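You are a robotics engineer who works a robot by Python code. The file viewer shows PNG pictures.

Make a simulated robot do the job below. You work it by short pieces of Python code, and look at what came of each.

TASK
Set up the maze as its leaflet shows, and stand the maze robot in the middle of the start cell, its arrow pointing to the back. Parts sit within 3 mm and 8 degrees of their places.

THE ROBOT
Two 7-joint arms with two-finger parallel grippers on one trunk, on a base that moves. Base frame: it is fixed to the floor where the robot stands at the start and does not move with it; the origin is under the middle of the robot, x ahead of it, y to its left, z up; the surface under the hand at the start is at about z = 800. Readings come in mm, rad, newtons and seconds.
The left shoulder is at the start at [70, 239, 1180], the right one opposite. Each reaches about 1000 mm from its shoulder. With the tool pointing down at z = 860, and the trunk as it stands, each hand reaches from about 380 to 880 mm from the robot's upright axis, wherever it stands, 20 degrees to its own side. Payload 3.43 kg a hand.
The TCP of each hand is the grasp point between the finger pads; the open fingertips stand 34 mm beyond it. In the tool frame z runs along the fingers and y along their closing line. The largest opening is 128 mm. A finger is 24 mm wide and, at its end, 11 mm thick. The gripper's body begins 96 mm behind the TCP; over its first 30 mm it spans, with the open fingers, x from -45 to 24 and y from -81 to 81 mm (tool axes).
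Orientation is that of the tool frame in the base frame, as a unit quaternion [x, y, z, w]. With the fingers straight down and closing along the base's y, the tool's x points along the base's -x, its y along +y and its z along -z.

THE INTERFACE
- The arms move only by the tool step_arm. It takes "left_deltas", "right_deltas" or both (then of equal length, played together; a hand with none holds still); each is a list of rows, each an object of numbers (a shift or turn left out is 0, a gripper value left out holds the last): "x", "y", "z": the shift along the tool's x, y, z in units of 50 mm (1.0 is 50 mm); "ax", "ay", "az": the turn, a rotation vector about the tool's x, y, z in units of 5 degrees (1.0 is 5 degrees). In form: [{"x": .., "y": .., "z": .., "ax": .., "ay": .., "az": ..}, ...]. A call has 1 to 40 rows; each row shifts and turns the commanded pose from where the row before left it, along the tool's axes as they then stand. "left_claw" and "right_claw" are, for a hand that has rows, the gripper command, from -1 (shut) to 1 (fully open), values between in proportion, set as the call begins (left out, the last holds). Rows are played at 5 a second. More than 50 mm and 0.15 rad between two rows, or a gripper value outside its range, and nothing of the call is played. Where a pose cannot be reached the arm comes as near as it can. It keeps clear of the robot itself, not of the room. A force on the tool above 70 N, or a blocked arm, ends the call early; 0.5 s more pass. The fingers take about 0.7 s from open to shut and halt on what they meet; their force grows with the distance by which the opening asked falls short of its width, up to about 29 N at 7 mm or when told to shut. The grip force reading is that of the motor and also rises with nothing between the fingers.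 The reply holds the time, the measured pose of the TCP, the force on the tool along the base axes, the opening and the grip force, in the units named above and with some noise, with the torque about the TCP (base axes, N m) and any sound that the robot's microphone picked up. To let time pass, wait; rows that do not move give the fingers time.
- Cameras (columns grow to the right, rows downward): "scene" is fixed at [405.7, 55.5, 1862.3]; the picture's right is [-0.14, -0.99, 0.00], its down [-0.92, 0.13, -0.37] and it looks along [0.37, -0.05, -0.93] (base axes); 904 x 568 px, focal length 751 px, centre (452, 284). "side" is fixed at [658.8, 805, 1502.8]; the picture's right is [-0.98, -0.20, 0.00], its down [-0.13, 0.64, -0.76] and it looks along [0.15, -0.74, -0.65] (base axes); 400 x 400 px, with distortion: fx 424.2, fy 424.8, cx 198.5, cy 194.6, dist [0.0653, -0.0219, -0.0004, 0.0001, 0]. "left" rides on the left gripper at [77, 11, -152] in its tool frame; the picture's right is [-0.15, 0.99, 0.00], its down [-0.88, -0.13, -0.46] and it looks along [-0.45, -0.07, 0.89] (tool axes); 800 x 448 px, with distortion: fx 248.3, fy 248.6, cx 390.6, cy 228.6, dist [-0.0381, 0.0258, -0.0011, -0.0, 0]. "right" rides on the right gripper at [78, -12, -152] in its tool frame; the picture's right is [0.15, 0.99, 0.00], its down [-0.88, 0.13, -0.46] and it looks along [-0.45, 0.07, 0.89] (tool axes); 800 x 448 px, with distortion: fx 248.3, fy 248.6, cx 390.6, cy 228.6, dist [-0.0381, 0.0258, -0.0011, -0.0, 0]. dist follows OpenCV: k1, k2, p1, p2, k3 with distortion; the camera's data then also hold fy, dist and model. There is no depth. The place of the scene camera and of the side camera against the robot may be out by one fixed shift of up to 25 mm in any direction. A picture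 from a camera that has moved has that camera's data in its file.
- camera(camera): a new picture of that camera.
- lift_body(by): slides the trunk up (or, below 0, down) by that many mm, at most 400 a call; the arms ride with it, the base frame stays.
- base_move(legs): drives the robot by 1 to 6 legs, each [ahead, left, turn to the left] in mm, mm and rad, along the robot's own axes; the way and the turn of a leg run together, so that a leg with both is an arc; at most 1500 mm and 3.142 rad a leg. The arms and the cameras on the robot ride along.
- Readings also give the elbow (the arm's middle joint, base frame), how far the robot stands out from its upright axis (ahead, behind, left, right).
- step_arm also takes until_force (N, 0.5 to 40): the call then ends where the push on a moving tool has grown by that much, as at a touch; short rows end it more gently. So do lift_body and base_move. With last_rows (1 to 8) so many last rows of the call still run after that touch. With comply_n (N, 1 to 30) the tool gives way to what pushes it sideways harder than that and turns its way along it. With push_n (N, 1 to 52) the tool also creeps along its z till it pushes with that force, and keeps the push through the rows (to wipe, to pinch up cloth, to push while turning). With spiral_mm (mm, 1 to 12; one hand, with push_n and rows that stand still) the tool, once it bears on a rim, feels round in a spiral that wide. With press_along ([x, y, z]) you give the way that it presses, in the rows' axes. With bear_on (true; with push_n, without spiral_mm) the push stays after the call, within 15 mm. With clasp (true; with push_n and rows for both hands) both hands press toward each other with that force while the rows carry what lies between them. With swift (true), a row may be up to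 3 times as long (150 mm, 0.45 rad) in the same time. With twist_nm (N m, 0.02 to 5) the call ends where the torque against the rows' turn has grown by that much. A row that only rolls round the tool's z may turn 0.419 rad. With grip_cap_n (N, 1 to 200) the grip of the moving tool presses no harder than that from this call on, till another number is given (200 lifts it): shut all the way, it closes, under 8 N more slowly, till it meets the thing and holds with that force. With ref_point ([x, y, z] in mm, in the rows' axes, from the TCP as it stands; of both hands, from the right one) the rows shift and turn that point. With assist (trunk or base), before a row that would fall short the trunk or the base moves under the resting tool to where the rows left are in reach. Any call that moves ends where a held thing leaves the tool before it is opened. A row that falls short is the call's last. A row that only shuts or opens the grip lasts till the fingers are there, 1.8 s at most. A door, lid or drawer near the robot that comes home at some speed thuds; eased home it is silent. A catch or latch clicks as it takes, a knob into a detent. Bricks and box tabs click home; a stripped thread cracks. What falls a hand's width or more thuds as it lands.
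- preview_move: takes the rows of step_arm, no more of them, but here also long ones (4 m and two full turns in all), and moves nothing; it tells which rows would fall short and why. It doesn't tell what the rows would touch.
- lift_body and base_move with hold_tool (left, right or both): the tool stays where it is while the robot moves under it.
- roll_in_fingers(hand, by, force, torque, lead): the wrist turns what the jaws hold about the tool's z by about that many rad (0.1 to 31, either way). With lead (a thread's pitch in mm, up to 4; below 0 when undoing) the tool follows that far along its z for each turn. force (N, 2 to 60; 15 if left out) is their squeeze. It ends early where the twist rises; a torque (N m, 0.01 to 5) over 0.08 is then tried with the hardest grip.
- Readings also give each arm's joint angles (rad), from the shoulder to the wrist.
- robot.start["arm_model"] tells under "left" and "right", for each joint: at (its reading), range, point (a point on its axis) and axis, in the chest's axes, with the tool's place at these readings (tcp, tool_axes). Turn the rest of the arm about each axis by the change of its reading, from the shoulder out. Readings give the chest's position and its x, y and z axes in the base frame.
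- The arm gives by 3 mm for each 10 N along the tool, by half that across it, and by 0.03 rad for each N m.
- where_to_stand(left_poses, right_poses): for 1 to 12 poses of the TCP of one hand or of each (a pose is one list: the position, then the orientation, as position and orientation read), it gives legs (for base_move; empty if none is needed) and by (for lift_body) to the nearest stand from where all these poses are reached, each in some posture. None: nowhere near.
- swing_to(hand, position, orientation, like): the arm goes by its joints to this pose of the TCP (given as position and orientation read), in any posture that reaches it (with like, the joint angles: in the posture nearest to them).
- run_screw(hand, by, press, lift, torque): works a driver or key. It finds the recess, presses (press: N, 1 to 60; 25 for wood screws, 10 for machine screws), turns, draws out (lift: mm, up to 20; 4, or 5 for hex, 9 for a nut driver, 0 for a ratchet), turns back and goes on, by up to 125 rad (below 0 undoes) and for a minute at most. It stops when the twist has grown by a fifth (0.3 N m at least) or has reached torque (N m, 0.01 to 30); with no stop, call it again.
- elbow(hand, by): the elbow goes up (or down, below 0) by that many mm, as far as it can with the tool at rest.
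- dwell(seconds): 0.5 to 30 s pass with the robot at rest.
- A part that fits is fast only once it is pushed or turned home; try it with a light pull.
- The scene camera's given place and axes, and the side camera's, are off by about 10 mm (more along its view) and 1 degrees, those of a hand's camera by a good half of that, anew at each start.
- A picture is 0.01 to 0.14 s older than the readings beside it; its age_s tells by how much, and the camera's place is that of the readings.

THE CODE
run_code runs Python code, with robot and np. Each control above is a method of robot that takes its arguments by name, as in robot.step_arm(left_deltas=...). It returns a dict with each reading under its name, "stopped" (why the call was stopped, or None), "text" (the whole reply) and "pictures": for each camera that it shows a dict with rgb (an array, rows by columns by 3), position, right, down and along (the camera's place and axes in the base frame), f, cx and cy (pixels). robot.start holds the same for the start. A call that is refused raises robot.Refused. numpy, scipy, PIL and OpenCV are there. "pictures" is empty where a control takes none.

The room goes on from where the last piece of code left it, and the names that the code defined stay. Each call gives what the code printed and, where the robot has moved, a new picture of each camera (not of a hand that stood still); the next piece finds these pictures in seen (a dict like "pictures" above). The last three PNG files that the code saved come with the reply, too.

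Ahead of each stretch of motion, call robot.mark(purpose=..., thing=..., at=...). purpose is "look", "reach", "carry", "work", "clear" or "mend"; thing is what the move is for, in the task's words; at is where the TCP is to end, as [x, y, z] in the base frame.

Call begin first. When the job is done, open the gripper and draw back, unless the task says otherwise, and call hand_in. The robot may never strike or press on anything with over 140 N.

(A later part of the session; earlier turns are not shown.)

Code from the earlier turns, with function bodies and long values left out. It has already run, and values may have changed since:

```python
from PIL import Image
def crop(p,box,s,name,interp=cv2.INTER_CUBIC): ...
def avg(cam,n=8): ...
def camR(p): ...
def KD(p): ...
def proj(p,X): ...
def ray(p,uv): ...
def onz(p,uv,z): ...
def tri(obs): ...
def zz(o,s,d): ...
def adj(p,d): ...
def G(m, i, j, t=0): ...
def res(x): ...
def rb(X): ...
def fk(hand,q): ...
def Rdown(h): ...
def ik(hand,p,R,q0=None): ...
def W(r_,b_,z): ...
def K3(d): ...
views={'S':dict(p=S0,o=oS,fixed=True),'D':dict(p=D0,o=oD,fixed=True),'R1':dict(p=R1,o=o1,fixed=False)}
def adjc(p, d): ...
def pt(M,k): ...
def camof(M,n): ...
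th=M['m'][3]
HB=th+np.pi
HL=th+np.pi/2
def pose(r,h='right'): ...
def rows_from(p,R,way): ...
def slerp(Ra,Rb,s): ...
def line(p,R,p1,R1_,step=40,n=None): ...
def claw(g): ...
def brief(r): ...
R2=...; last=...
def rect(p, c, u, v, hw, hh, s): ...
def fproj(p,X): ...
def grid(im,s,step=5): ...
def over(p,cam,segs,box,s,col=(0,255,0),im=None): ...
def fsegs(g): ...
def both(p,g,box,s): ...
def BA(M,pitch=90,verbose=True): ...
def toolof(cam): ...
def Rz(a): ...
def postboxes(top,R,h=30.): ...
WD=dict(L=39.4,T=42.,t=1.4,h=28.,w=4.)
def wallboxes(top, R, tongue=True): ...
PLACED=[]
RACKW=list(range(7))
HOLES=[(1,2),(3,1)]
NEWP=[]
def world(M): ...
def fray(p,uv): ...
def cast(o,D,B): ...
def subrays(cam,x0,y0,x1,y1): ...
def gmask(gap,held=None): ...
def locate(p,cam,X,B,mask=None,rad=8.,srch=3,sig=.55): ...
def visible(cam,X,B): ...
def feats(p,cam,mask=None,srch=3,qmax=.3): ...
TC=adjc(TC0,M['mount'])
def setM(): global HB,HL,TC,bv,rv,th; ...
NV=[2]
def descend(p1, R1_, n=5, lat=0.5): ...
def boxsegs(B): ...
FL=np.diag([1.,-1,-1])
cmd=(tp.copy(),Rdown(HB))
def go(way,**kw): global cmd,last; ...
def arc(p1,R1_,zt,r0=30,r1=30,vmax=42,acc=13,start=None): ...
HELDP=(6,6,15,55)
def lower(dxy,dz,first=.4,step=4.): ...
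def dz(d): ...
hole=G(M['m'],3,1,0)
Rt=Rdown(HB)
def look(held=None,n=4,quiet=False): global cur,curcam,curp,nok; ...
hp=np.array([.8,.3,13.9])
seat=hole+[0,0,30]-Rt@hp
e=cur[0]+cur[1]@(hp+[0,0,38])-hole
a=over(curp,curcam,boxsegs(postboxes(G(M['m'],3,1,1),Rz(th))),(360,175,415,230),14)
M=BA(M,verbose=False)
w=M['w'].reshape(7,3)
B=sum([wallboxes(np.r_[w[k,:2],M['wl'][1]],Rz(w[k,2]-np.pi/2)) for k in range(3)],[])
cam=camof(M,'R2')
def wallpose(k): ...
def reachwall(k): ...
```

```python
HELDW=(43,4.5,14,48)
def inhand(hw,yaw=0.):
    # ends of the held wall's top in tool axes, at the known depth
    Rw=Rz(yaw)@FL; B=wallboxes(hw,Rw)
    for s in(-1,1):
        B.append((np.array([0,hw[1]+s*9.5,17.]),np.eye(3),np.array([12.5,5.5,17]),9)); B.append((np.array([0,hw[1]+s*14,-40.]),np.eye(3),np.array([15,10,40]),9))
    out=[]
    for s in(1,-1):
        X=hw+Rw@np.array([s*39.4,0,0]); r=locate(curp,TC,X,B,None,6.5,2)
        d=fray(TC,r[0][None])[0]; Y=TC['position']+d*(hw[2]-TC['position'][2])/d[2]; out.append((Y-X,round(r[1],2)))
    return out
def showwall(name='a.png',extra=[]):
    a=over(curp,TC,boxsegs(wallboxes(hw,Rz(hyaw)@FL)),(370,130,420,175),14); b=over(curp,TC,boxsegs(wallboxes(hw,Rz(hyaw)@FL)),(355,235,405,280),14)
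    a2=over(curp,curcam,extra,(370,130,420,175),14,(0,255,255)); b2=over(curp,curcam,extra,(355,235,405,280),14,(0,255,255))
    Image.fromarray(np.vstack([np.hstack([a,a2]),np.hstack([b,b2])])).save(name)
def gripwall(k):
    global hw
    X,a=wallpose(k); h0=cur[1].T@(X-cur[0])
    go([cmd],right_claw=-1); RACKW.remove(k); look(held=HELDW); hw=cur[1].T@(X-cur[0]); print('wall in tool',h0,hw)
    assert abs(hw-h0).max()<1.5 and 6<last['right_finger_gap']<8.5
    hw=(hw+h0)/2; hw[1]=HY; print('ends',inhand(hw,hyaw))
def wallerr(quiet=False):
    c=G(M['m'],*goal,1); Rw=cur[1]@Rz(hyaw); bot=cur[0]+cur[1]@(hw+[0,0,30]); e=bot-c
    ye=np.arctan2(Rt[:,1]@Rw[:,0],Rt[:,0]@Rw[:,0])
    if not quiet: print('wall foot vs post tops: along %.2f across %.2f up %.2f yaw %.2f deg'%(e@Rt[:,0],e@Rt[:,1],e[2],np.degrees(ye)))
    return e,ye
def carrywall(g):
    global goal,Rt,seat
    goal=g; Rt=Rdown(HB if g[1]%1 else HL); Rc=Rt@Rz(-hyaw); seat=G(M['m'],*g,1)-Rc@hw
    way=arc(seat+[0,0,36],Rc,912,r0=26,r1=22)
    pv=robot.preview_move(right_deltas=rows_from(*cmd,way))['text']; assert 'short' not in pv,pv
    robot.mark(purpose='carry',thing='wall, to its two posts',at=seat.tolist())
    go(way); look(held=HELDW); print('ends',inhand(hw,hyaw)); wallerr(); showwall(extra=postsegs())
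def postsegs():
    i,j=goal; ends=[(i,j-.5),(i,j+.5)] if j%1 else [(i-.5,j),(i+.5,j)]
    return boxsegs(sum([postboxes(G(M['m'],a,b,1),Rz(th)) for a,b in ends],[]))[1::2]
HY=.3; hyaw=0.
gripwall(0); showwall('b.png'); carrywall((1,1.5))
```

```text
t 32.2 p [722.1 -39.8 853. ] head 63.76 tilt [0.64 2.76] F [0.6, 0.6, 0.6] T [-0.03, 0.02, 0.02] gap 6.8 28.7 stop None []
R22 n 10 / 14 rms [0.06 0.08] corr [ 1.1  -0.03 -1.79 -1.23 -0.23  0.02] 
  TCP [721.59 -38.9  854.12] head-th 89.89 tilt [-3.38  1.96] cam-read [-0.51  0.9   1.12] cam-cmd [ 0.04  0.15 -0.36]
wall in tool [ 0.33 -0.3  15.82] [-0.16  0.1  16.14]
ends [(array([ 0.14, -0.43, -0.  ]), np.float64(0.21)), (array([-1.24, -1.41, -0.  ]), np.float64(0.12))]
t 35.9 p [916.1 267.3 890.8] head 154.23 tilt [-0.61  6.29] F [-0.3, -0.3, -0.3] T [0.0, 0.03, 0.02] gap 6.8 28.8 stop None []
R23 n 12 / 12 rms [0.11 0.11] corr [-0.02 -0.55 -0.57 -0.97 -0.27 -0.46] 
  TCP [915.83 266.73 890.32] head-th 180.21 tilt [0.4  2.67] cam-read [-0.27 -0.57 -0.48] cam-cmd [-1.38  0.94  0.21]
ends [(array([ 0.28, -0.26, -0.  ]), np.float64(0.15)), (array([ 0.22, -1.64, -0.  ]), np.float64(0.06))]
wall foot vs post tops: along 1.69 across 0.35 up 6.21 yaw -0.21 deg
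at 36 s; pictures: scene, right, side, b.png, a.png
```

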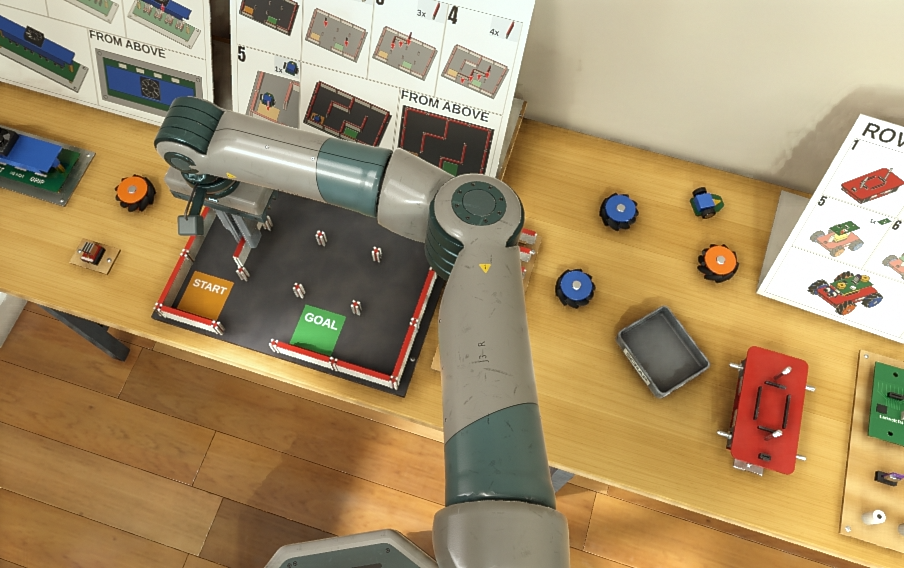

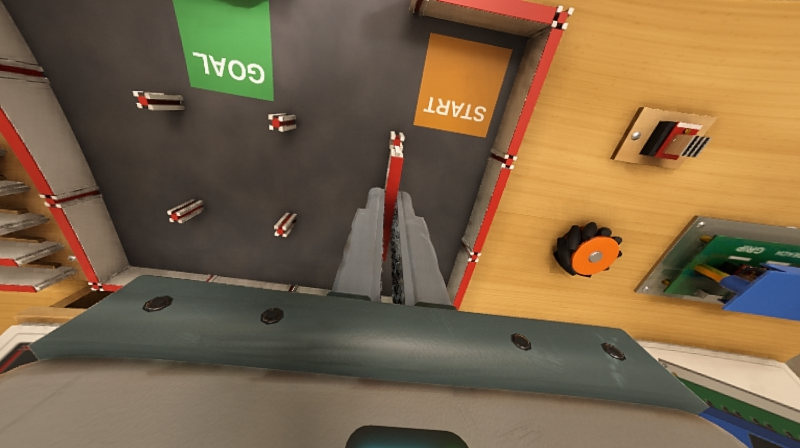

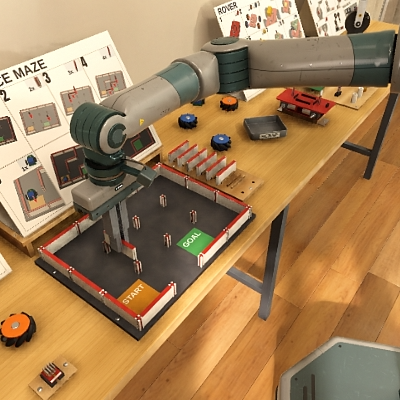

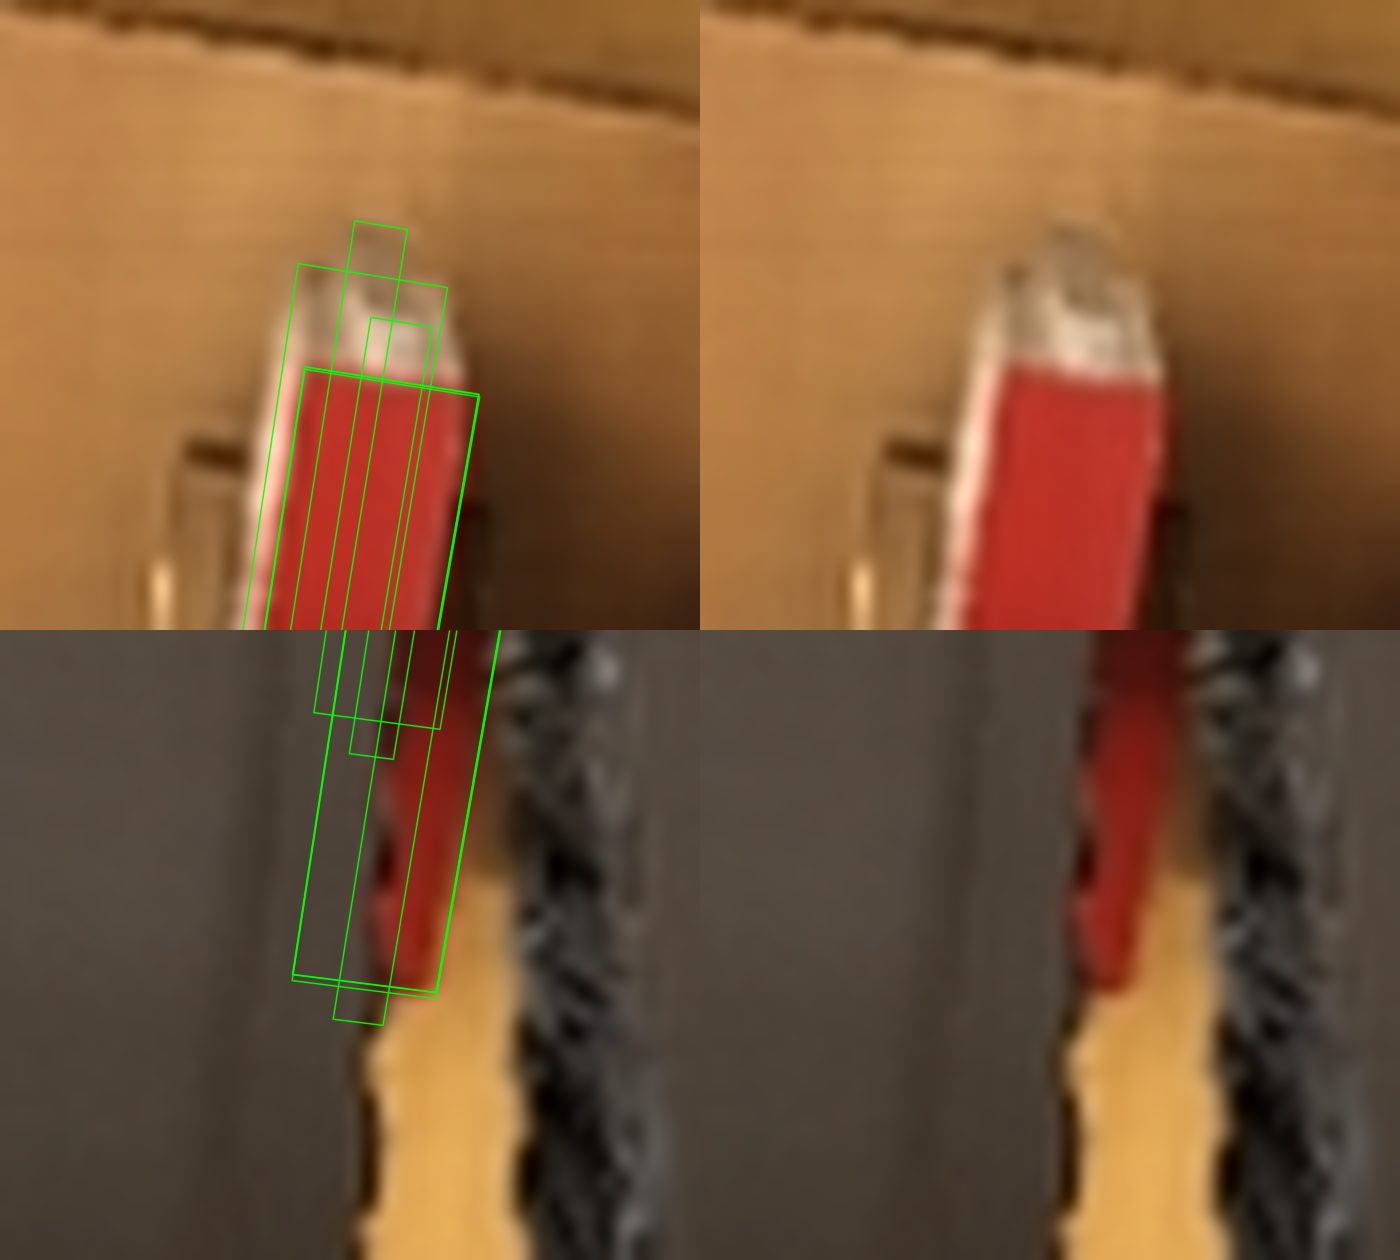

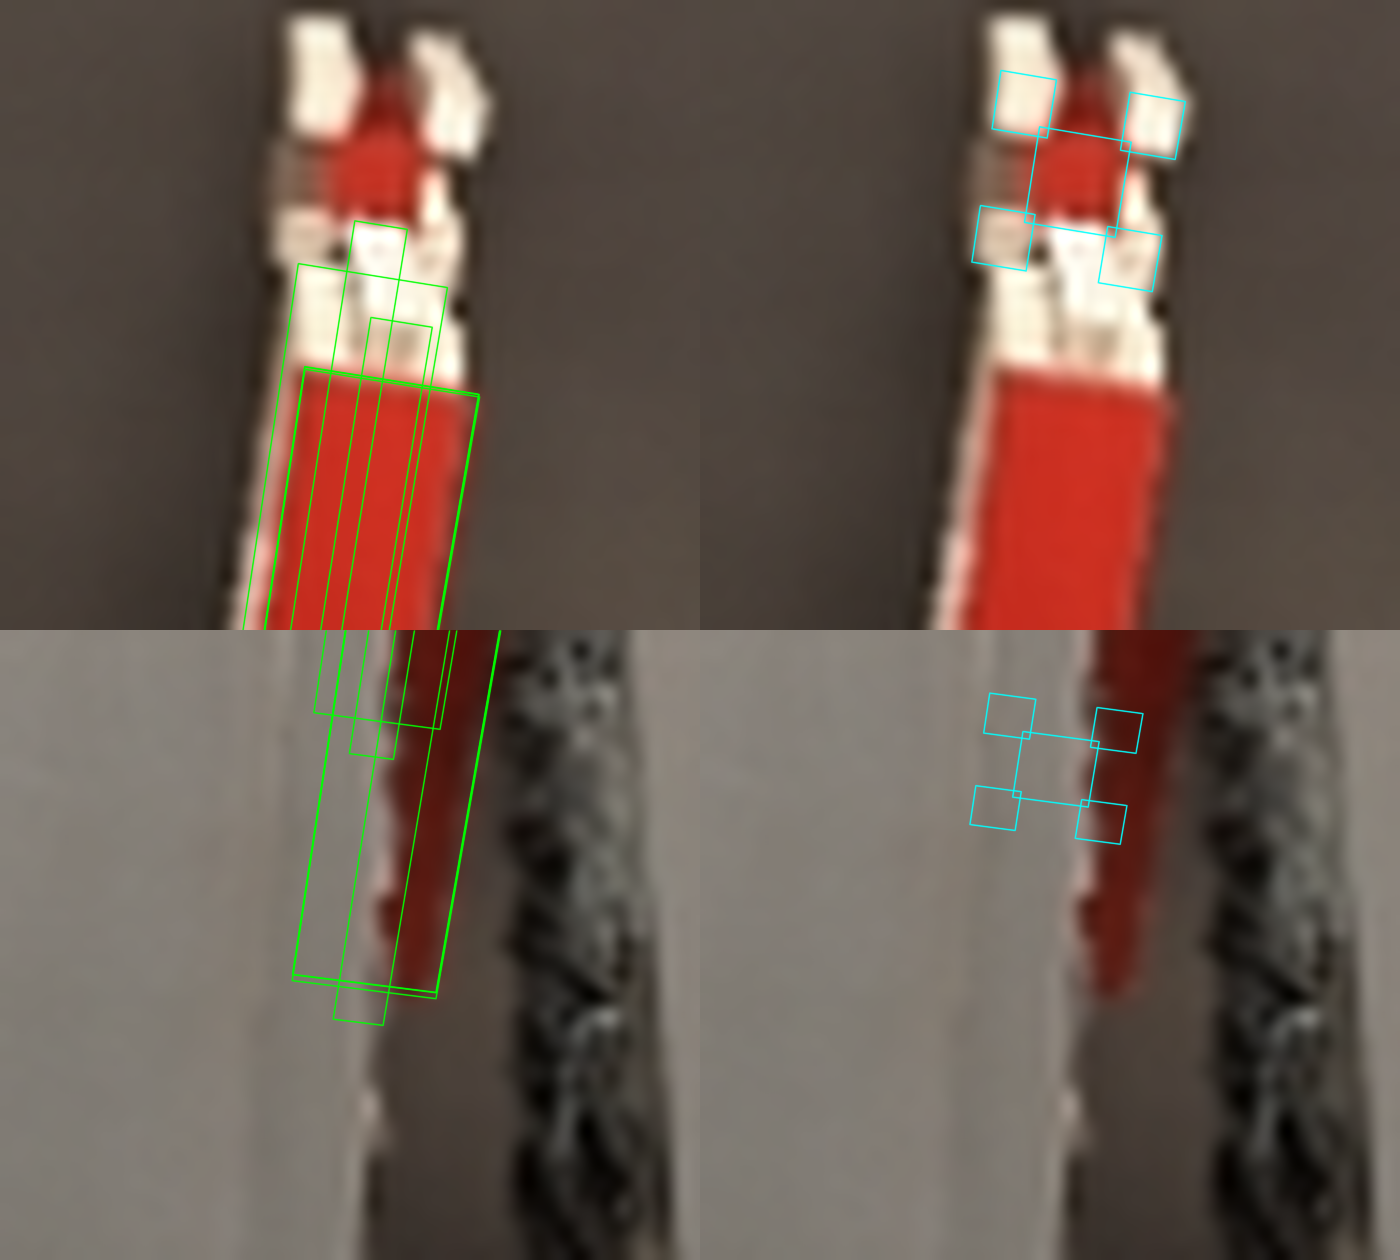

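```python
HY=.05; hw=hw+[.25,-.25,0]
def approach():
    e,ye=wallerr(True); p,R=cmd; R1_=R@Rz(-ye); d=e[2]-1.5
    go([(p+np.r_[-e[:2]*.8,-d*.5],R1_),(p+np.r_[-e[:2],-d],R1_)]); look(held=HELDW); wallerr(); showwall(extra=postsegs())
approach()
```

```text
t 36.7 p [918.4 265.2 885.3] head 154.12 tilt [-1.05  4.34] F [0.0, 0.4, -0.4] T [0.01, 0.01, -0.01] gap 6.8 29.0 stop None []
R24 n 13 / 13 rms [0.1  0.09] corr [ 0.35  0.33 -1.01 -1.57  0.05  0.23] 
  TCP [918.2  265.61 885.74] head-th 180.14 tilt [-0.74  2.04] cam-read [-0.2   0.41  0.44] cam-cmd [-0.71  0.76  0.34]
wall foot vs post tops: along -0.65 across 0.08 up 1.62 yaw -0.14 deg
at 37 s; pictures: scene, right, side, a.png
```

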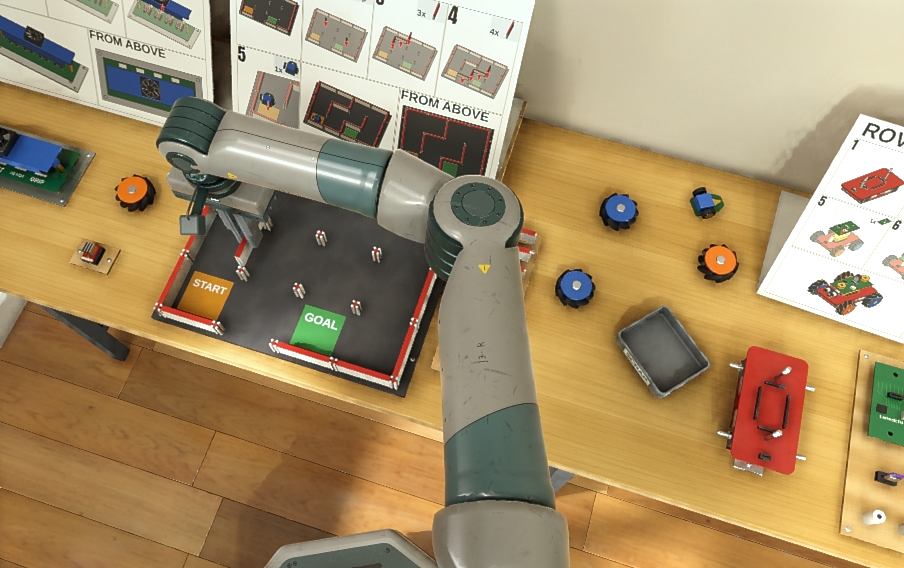

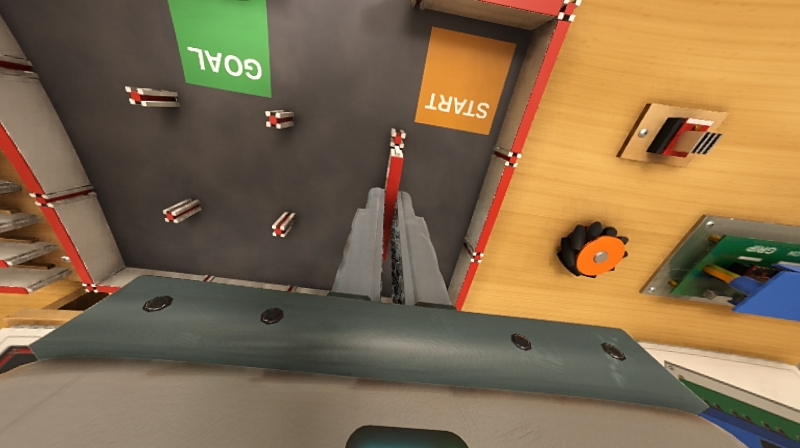

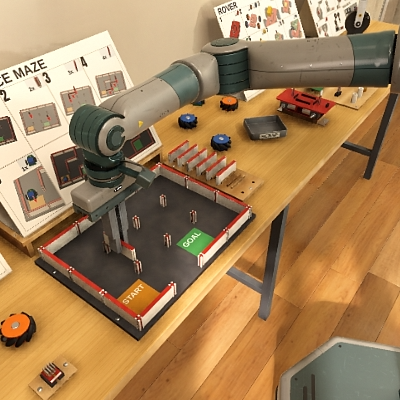

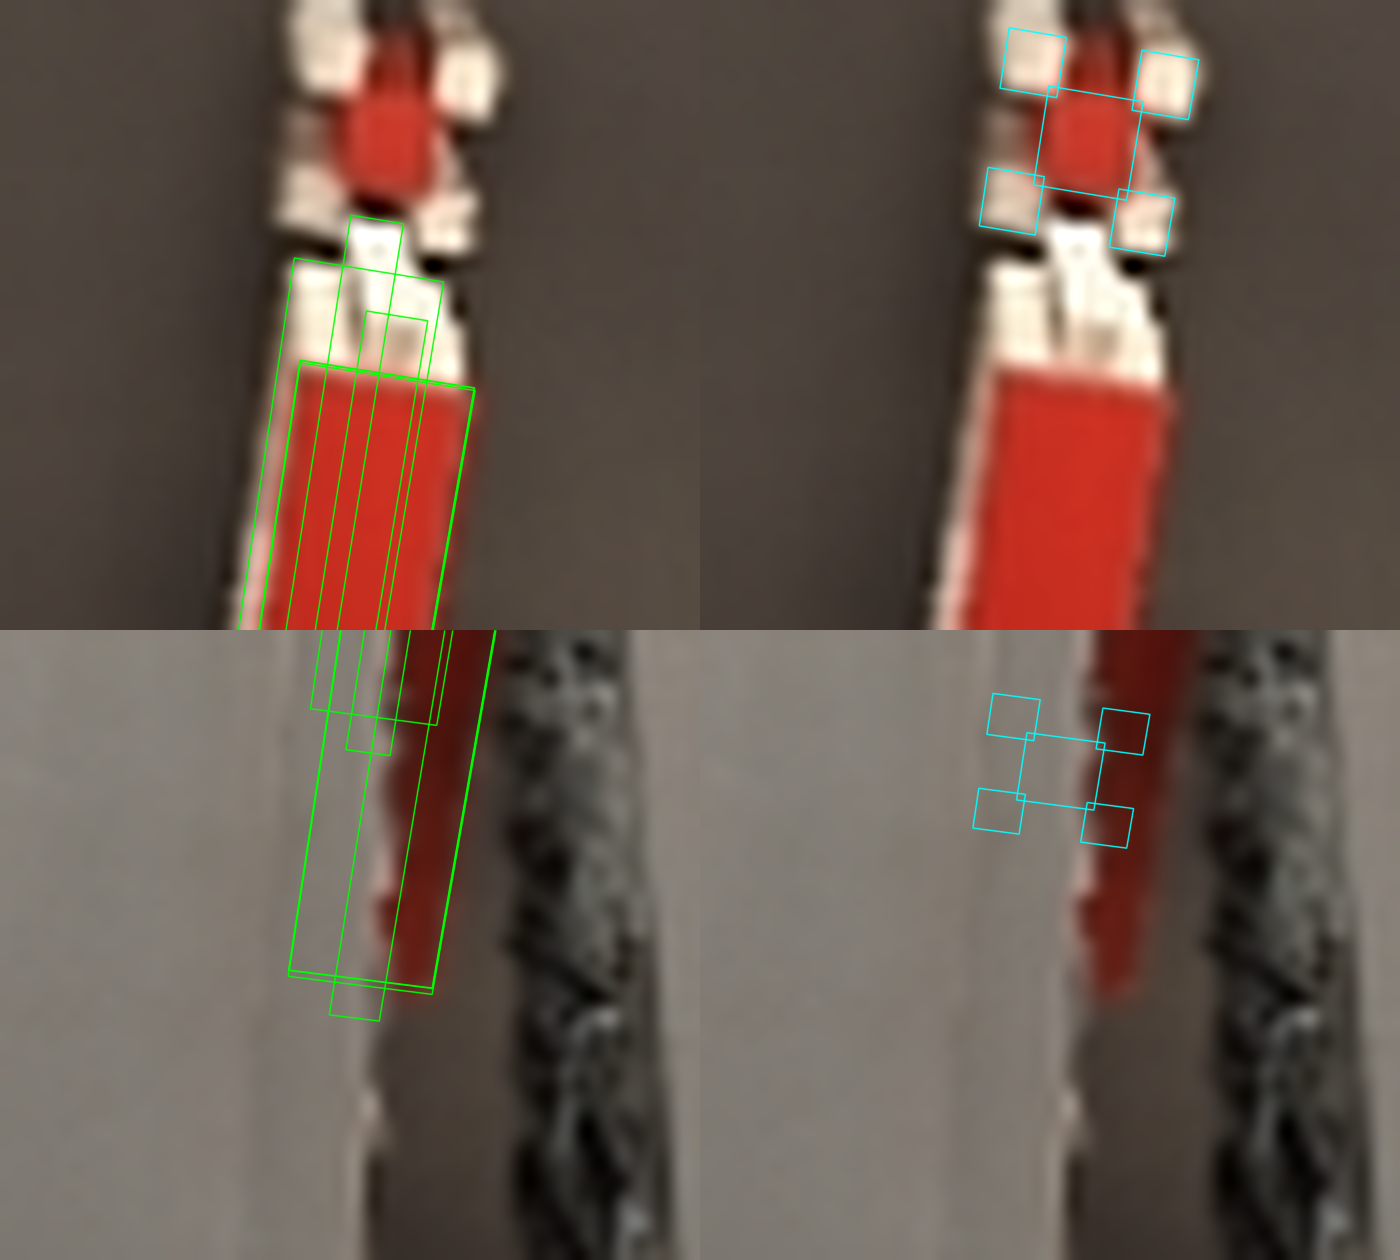

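```python
hw=hw+[-.22,0,0]
def insert(gain=1.):
    global cmd
    e,ye=wallerr(True); p,R=cmd; R1_=R@Rz(-ye*.7); c=-e[:2]*gain; off=cur[0]-cmd[0]
    zs=[e[2]-1.2,e[2]+.5,e[2]+3.5]+list(e[2]+np.linspace(8,32,6))
    go([(p+np.r_[c,-z],R1_) for z in zs],until_force=5); look(held=HELDW); e,ye=wallerr(); showwall(extra=postsegs())
    return e
insert()
```

```text
t 39.0 p [917.1 265.9 853.9] head 154.12 tilt [-0.61  6.29] F [-0.4, 0.7, -0.2] T [-0.03, 0.0, -0.04] gap 6.8 29.6 stop None []
R25 n 9 / 9 rms [0.05 0.07] corr [ 0.38 -1.31 -0.24 -0.21  2.13  1.11] 
  TCP [917.7  265.83 853.77] head-th 180.15 tilt [0.24 3.65] cam-read [ 0.6  -0.07 -0.13] cam-cmd [-0.4   0.67  1.99]
wall foot vs post tops: along -0.33 across 0.15 up -30.35 yaw -0.15 deg
at 39 s; pictures: scene, right, side, a.png
```

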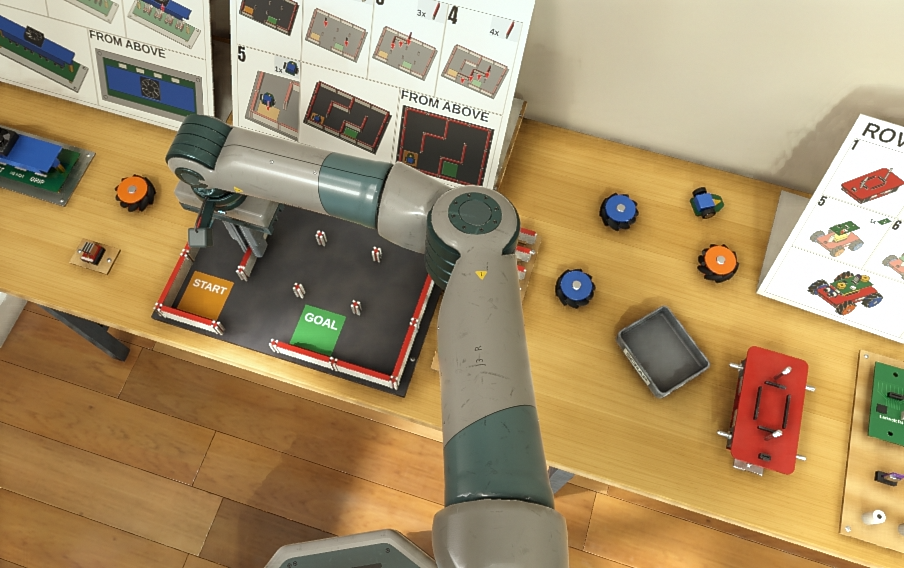

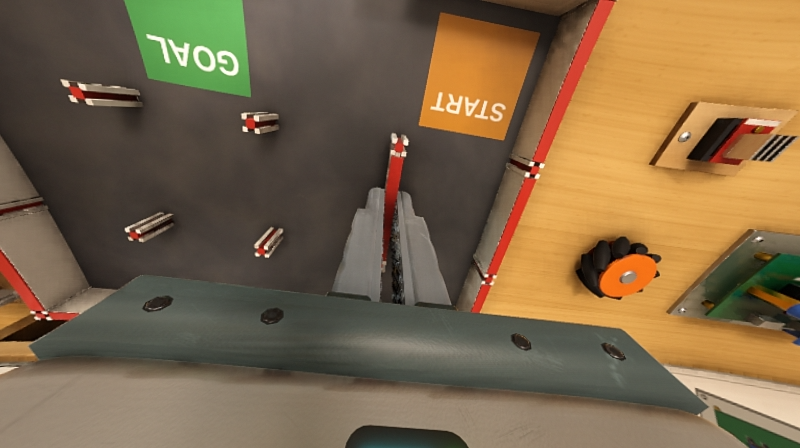

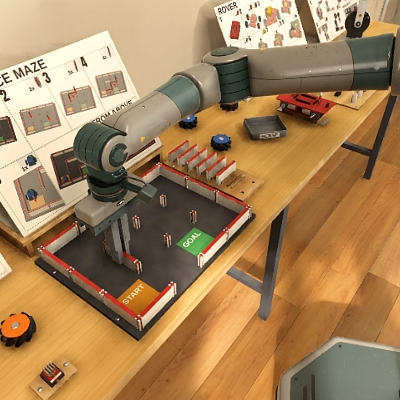

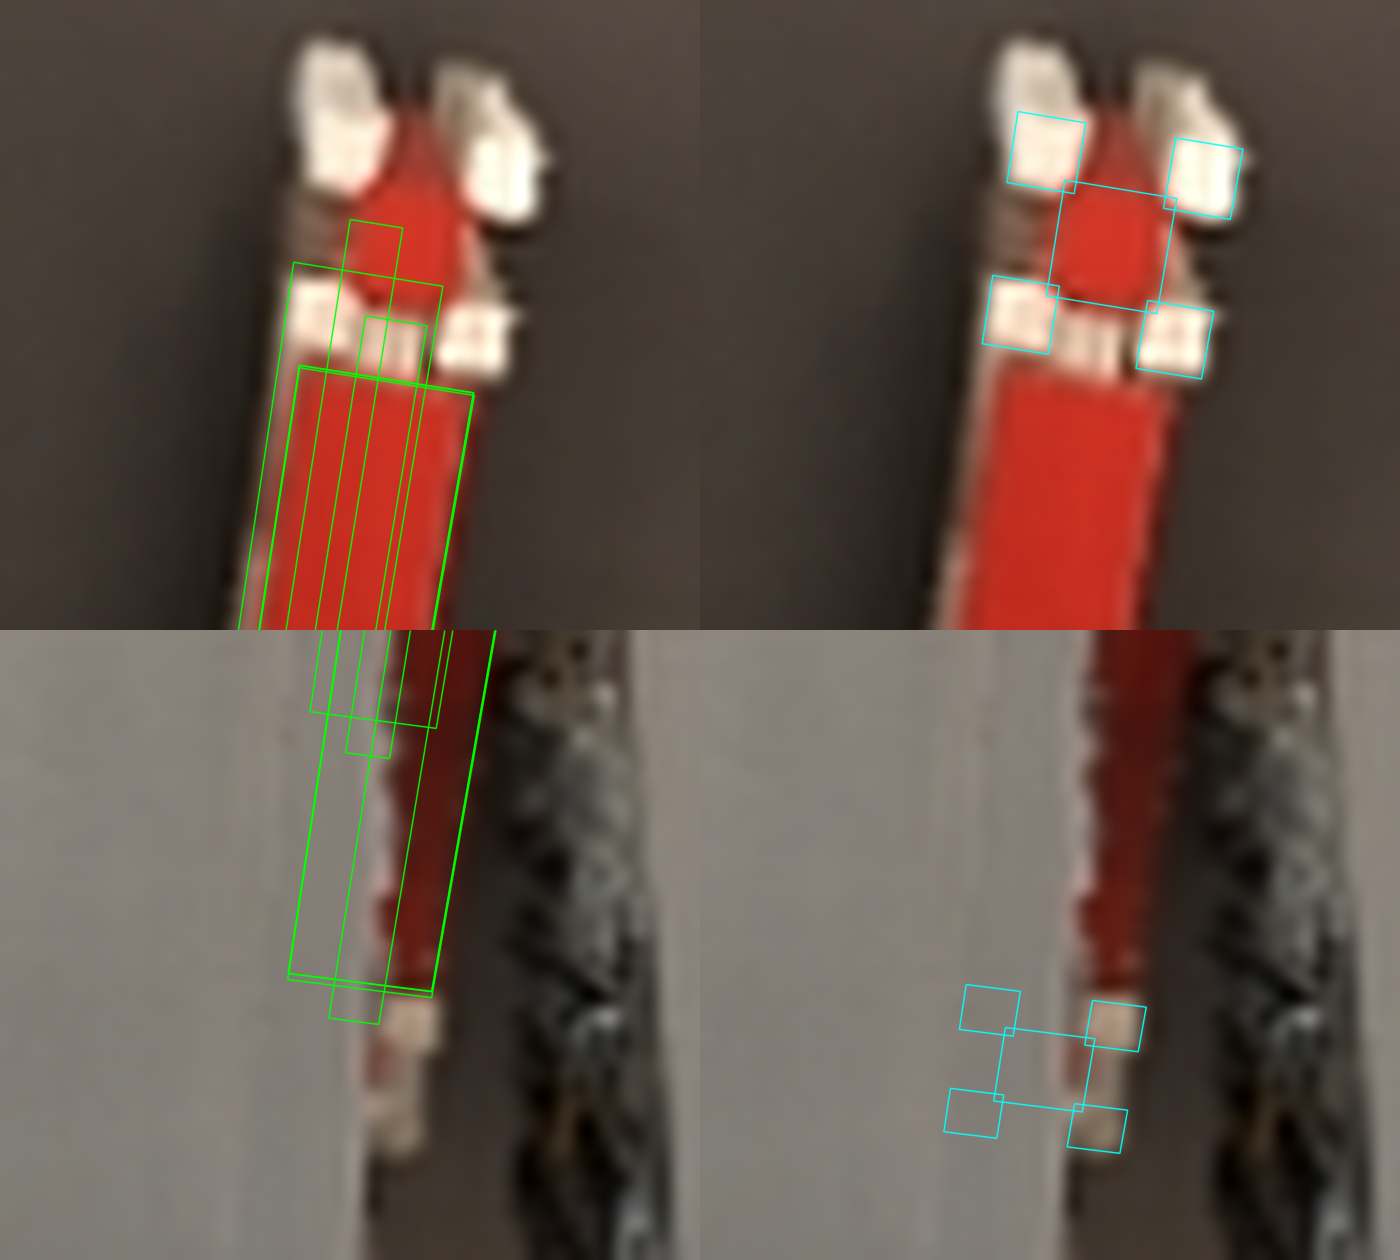

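```python
def release():
    robot.mark(purpose='clear',thing='wall just set',at=(seat+[0,0,45]).tolist())
    go([cmd],right_claw=claw(20)); PLACED.append(goal); look(quiet=True)
    B=wallboxes(G(M['m'],*goal,1),Rt@FL)
    Image.fromarray(np.hstack([over(curp,curcam,boxsegs(B)[1::2]+postsegs(),(355,125,430,285),7),over(curp,curcam,[],(355,125,430,285),7)])).save('c.png')
def gripwall(k):
    global hw
    X,a=wallpose(k); h0=cur[1].T@(X-cur[0])
    go([cmd],right_claw=-1); RACKW.remove(k); look(held=HELDW); hw=cur[1].T@(X-cur[0]); print('wall in tool',h0,hw)
    assert abs(hw-h0).max()<1.5 and 6<last['right_finger_gap']<8.5
    hw=(hw+h0)/2; hw[1]=HY
def carrywall(g):
    global goal,Rt,seat,hw
    goal=g; Rt=Rdown(HB if g[1]%1 else HL); Rc=Rt@Rz(-hyaw); seat=G(M['m'],*g,1)-Rc@hw
    way=arc(seat+[0,0,35],Rc,912,r0=26,r1=22)
    pv=robot.preview_move(right_deltas=rows_from(*cmd,way))['text']; assert 'short' not in pv,pv
    robot.mark(purpose='carry',thing='wall, to its two posts',at=seat.tolist())
    go(way); look(held=HELDW); en=inhand(hw,hyaw); print('ends',en)
    dx=en[0][0][0]-.25
    if abs(dx)<1: hw=hw+[dx,0,0]
    wallerr(); showwall(extra=postsegs())
release(); reachwall(1); gripwall(1); carrywall((1.5,2))
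```

```text
t 39.6 p [916.9 265.9 853.7] head 153.51 tilt [-1.03  4.35] F [-0.8, -0.4, -0.4] T [-0.02, 0.0, 0.01] gap 19.8 0.1 stop None []
t 43.6 p [748.9 -53.6 853.1] head 64.01 tilt [2.97 6.57] F [0.3, 0.8, 0.4] T [-0.03, 0.03, 0.01] gap 19.8 0.0 stop None []
R27 n 11 / 12 rms [0.17 0.13] corr [ 1.25  0.09 -1.29 -0.34  0.04 -1.13] 
  TCP [749.32 -53.62 854.25] head-th 90.04 tilt [0.58 7.28] cam-read [ 0.42 -0.02  1.15] cam-cmd [-0.06 -0.91 -0.23]
wall in tool [ 0.74 -0.3  16.28]
t 44.1 p [748.7 -53.9 853.3] head 64.01 tilt [2.33 3.82] F [0.4, 0.1, -0.1] T [0.01, -0.02, -0.01] gap 7.0 29.5 stop None []
R28 n 10 / 11 rms [0.16 0.11] corr [ 1.3  -0.03 -1.37 -1.13 -0.04 -1.16] 
  TCP [749.11 -53.89 854.49] head-th 90.05 tilt [-0.86  5.99] cam-read [0.41 0.01 1.19] cam-cmd [-0.27 -1.18  0.  ]
wall in tool [ 0.74 -0.3  16.28] [ 1.09 -0.22 16.51]
t 47.1 p [937.5 205.6 889.6] head 64.01 tilt [2.33 3.82] F [0.5, 0.4, 0.1] T [-0.02, -0.01, -0.01] gap 7.0 28.8 stop None []
R29 n 9 / 9 rms [0.07 0.07] corr [ 0.22 -0.51  0.17  0.34 -0.19  0.2 ] 
  TCP [938.22 205.84 890.49] head-th 90.02 tilt [0.73 6.96] cam-read [0.72 0.24 0.89] cam-cmd [0.71 0.72 0.96]
ends [(array([-0.04, -0.04, -0.  ]), np.float64(0.21)), (array([-0.95, -0.61,  0.  ]), np.float64(0.2))]
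wall foot vs post tops: along 0.97 across 0.21 up 5.97 yaw -0.02 deg
at 47 s; pictures: scene, right, side, c.png, a.png
```

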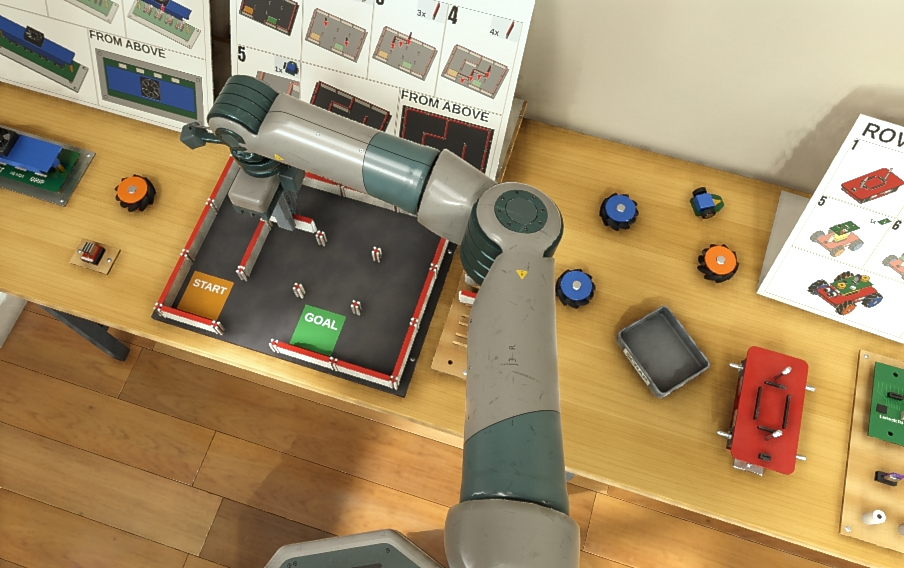

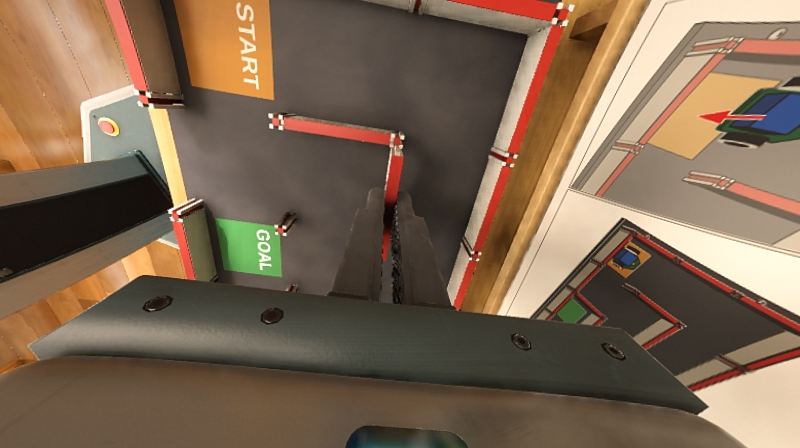

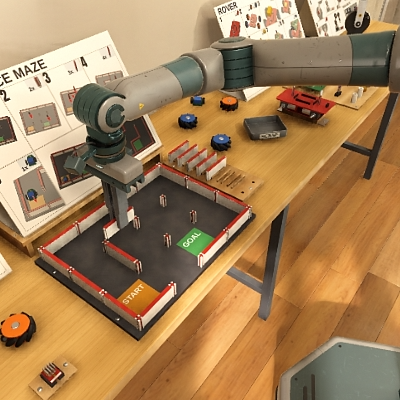

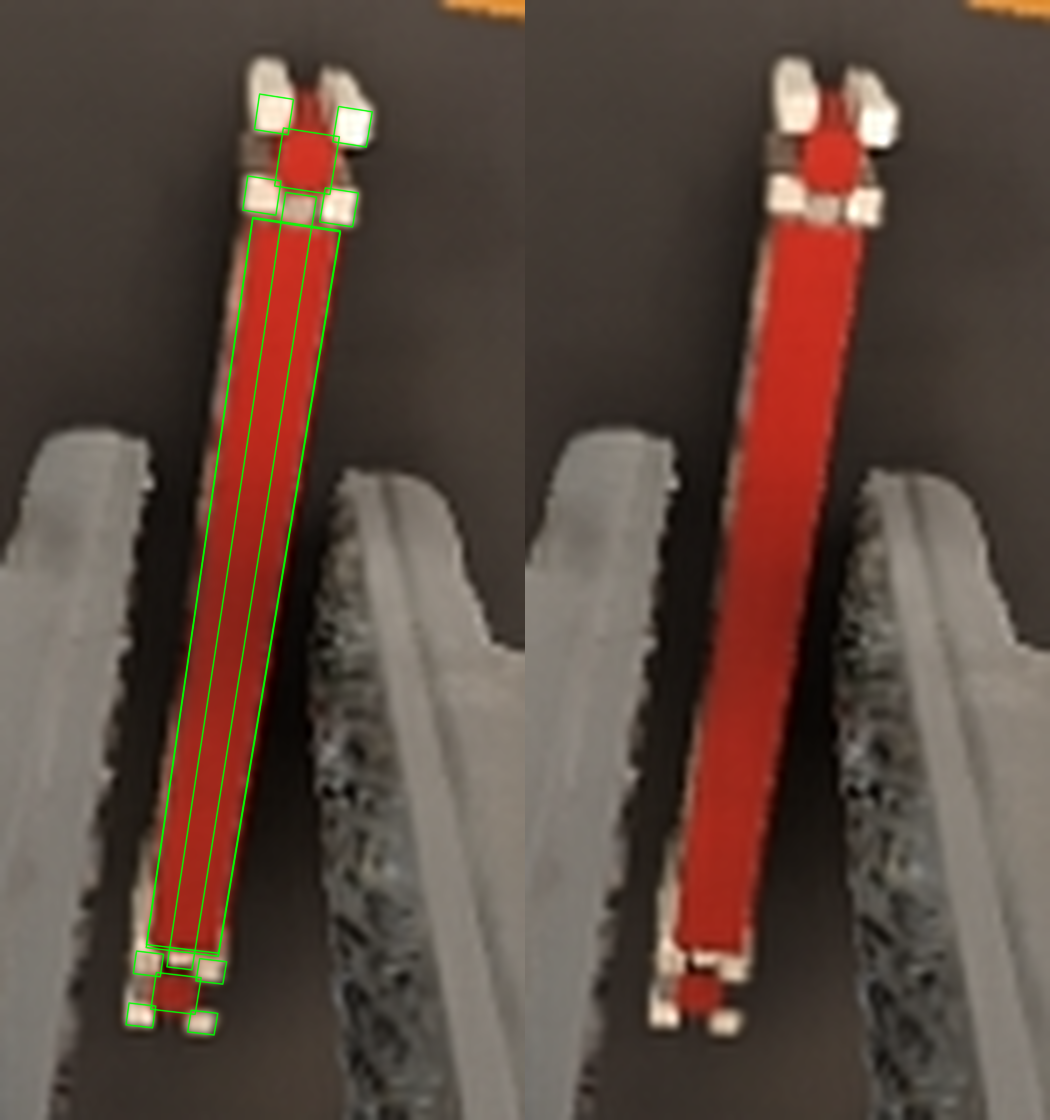

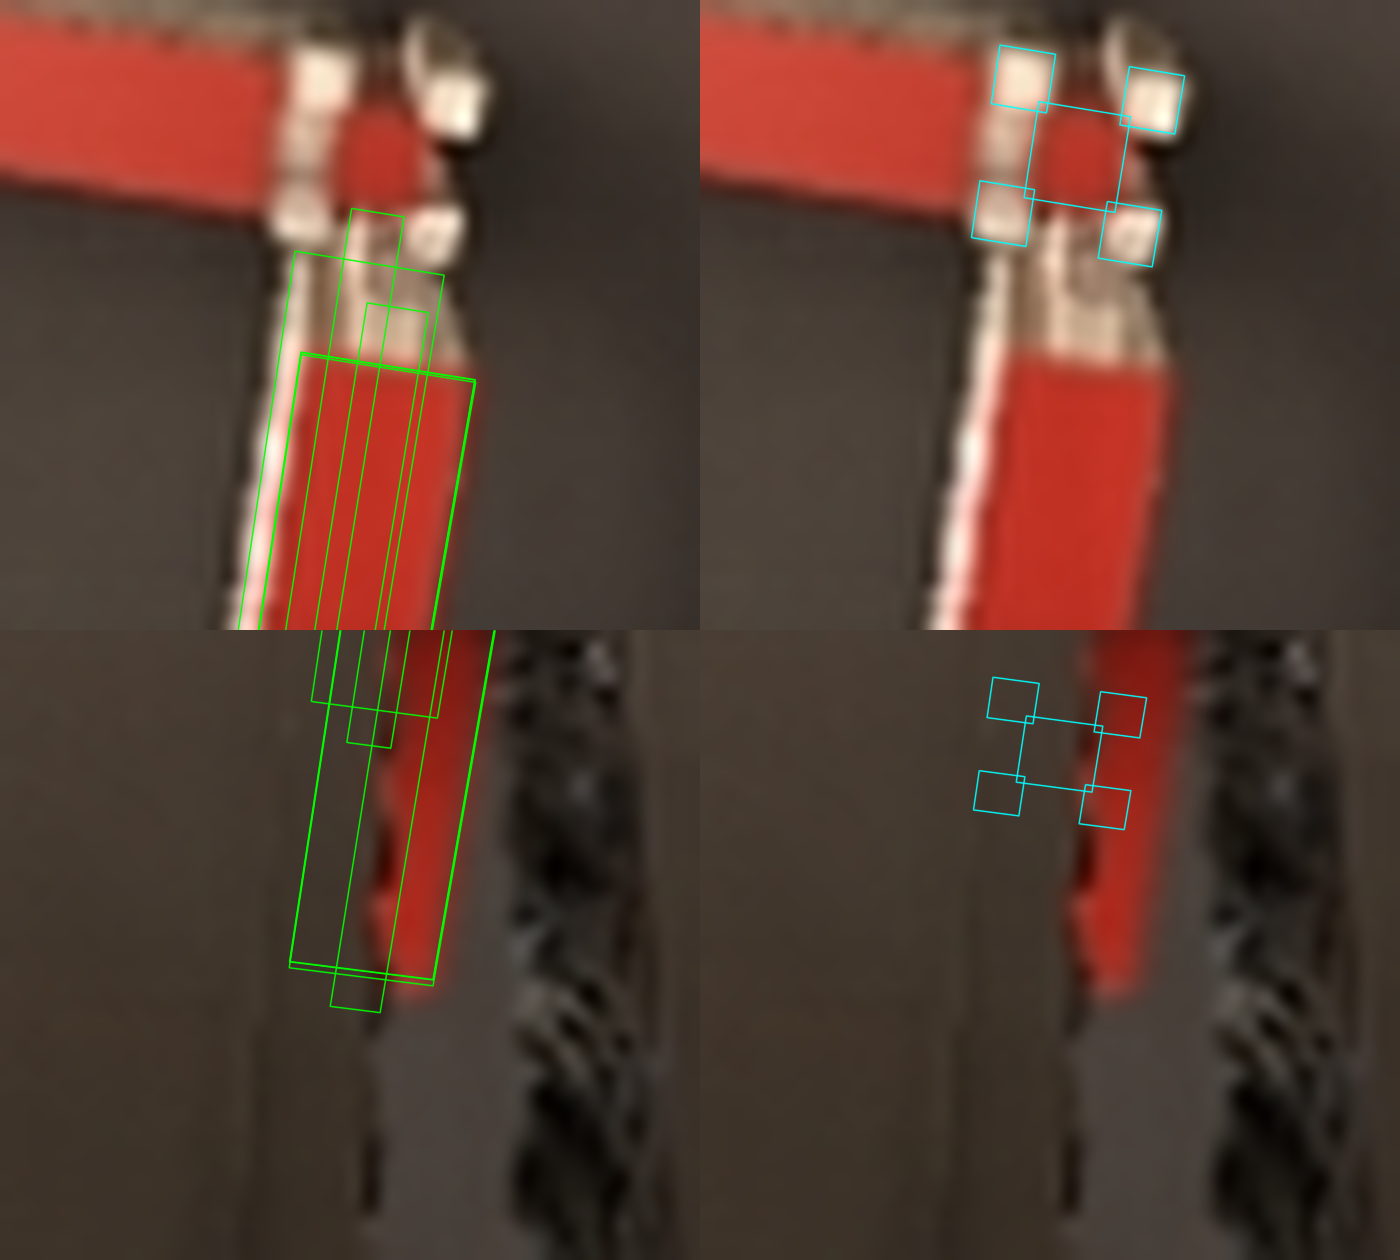

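```python
def approach(h=1.8,gain=.85):
    e,ye=wallerr(True); p,R=cmd; R1_=R@Rz(-ye*.7); d=e[2]-h
    go([(p+np.r_[-e[:2]*gain*.8,-d*.5],R1_),(p+np.r_[-e[:2]*gain,-d],R1_)]); look(held=HELDW); return wallerr()
e,ye=approach(); assert np.linalg.norm(e[:2])<1.2
insert()
```

```text
t 47.9 p [936.9 205.2 886.7] head 64.01 tilt [2.33 3.82] F [-0.7, -0.6, -0.2] T [0.02, 0.01, 0.02] gap 7.0 29.1 stop None []
R30 n 8 / 8 rms [0.08 0.08] corr [-0.37 -0.95  0.57  1.87  1.37  0.15] 
  TCP [936.71 205.47 887.16] head-th 90.06 tilt [0.48 6.83] cam-read [-0.19  0.27  0.46] cam-cmd [-0.28  1.01  1.8 ]
wall foot vs post tops: along -0.03 across -0.99 up 2.63 yaw -0.06 deg
t 50.1 p [938.9 204.9 852.9] head 64.01 tilt [1.27 5.51] F [-2.9, 1.1, 3.4] T [0.04, 0.05, -0.11] gap 7.0 29.1 stop None []
R31 n 7 / 7 rms [0.06 0.08] corr [ 0.36 -0.3  -1.46  0.47  0.12 -0.55] 
  TCP [938.26 204.92 853.94] head-th 89.92 tilt [-0.64  7.46] cam-read [-0.64  0.02  1.04] cam-cmd [0.37 0.87 3.21]
wall foot vs post tops: along 0.16 across 0.58 up -30.58 yaw 0.08 deg
at 50 s; pictures: scene, right, side, a.png
```

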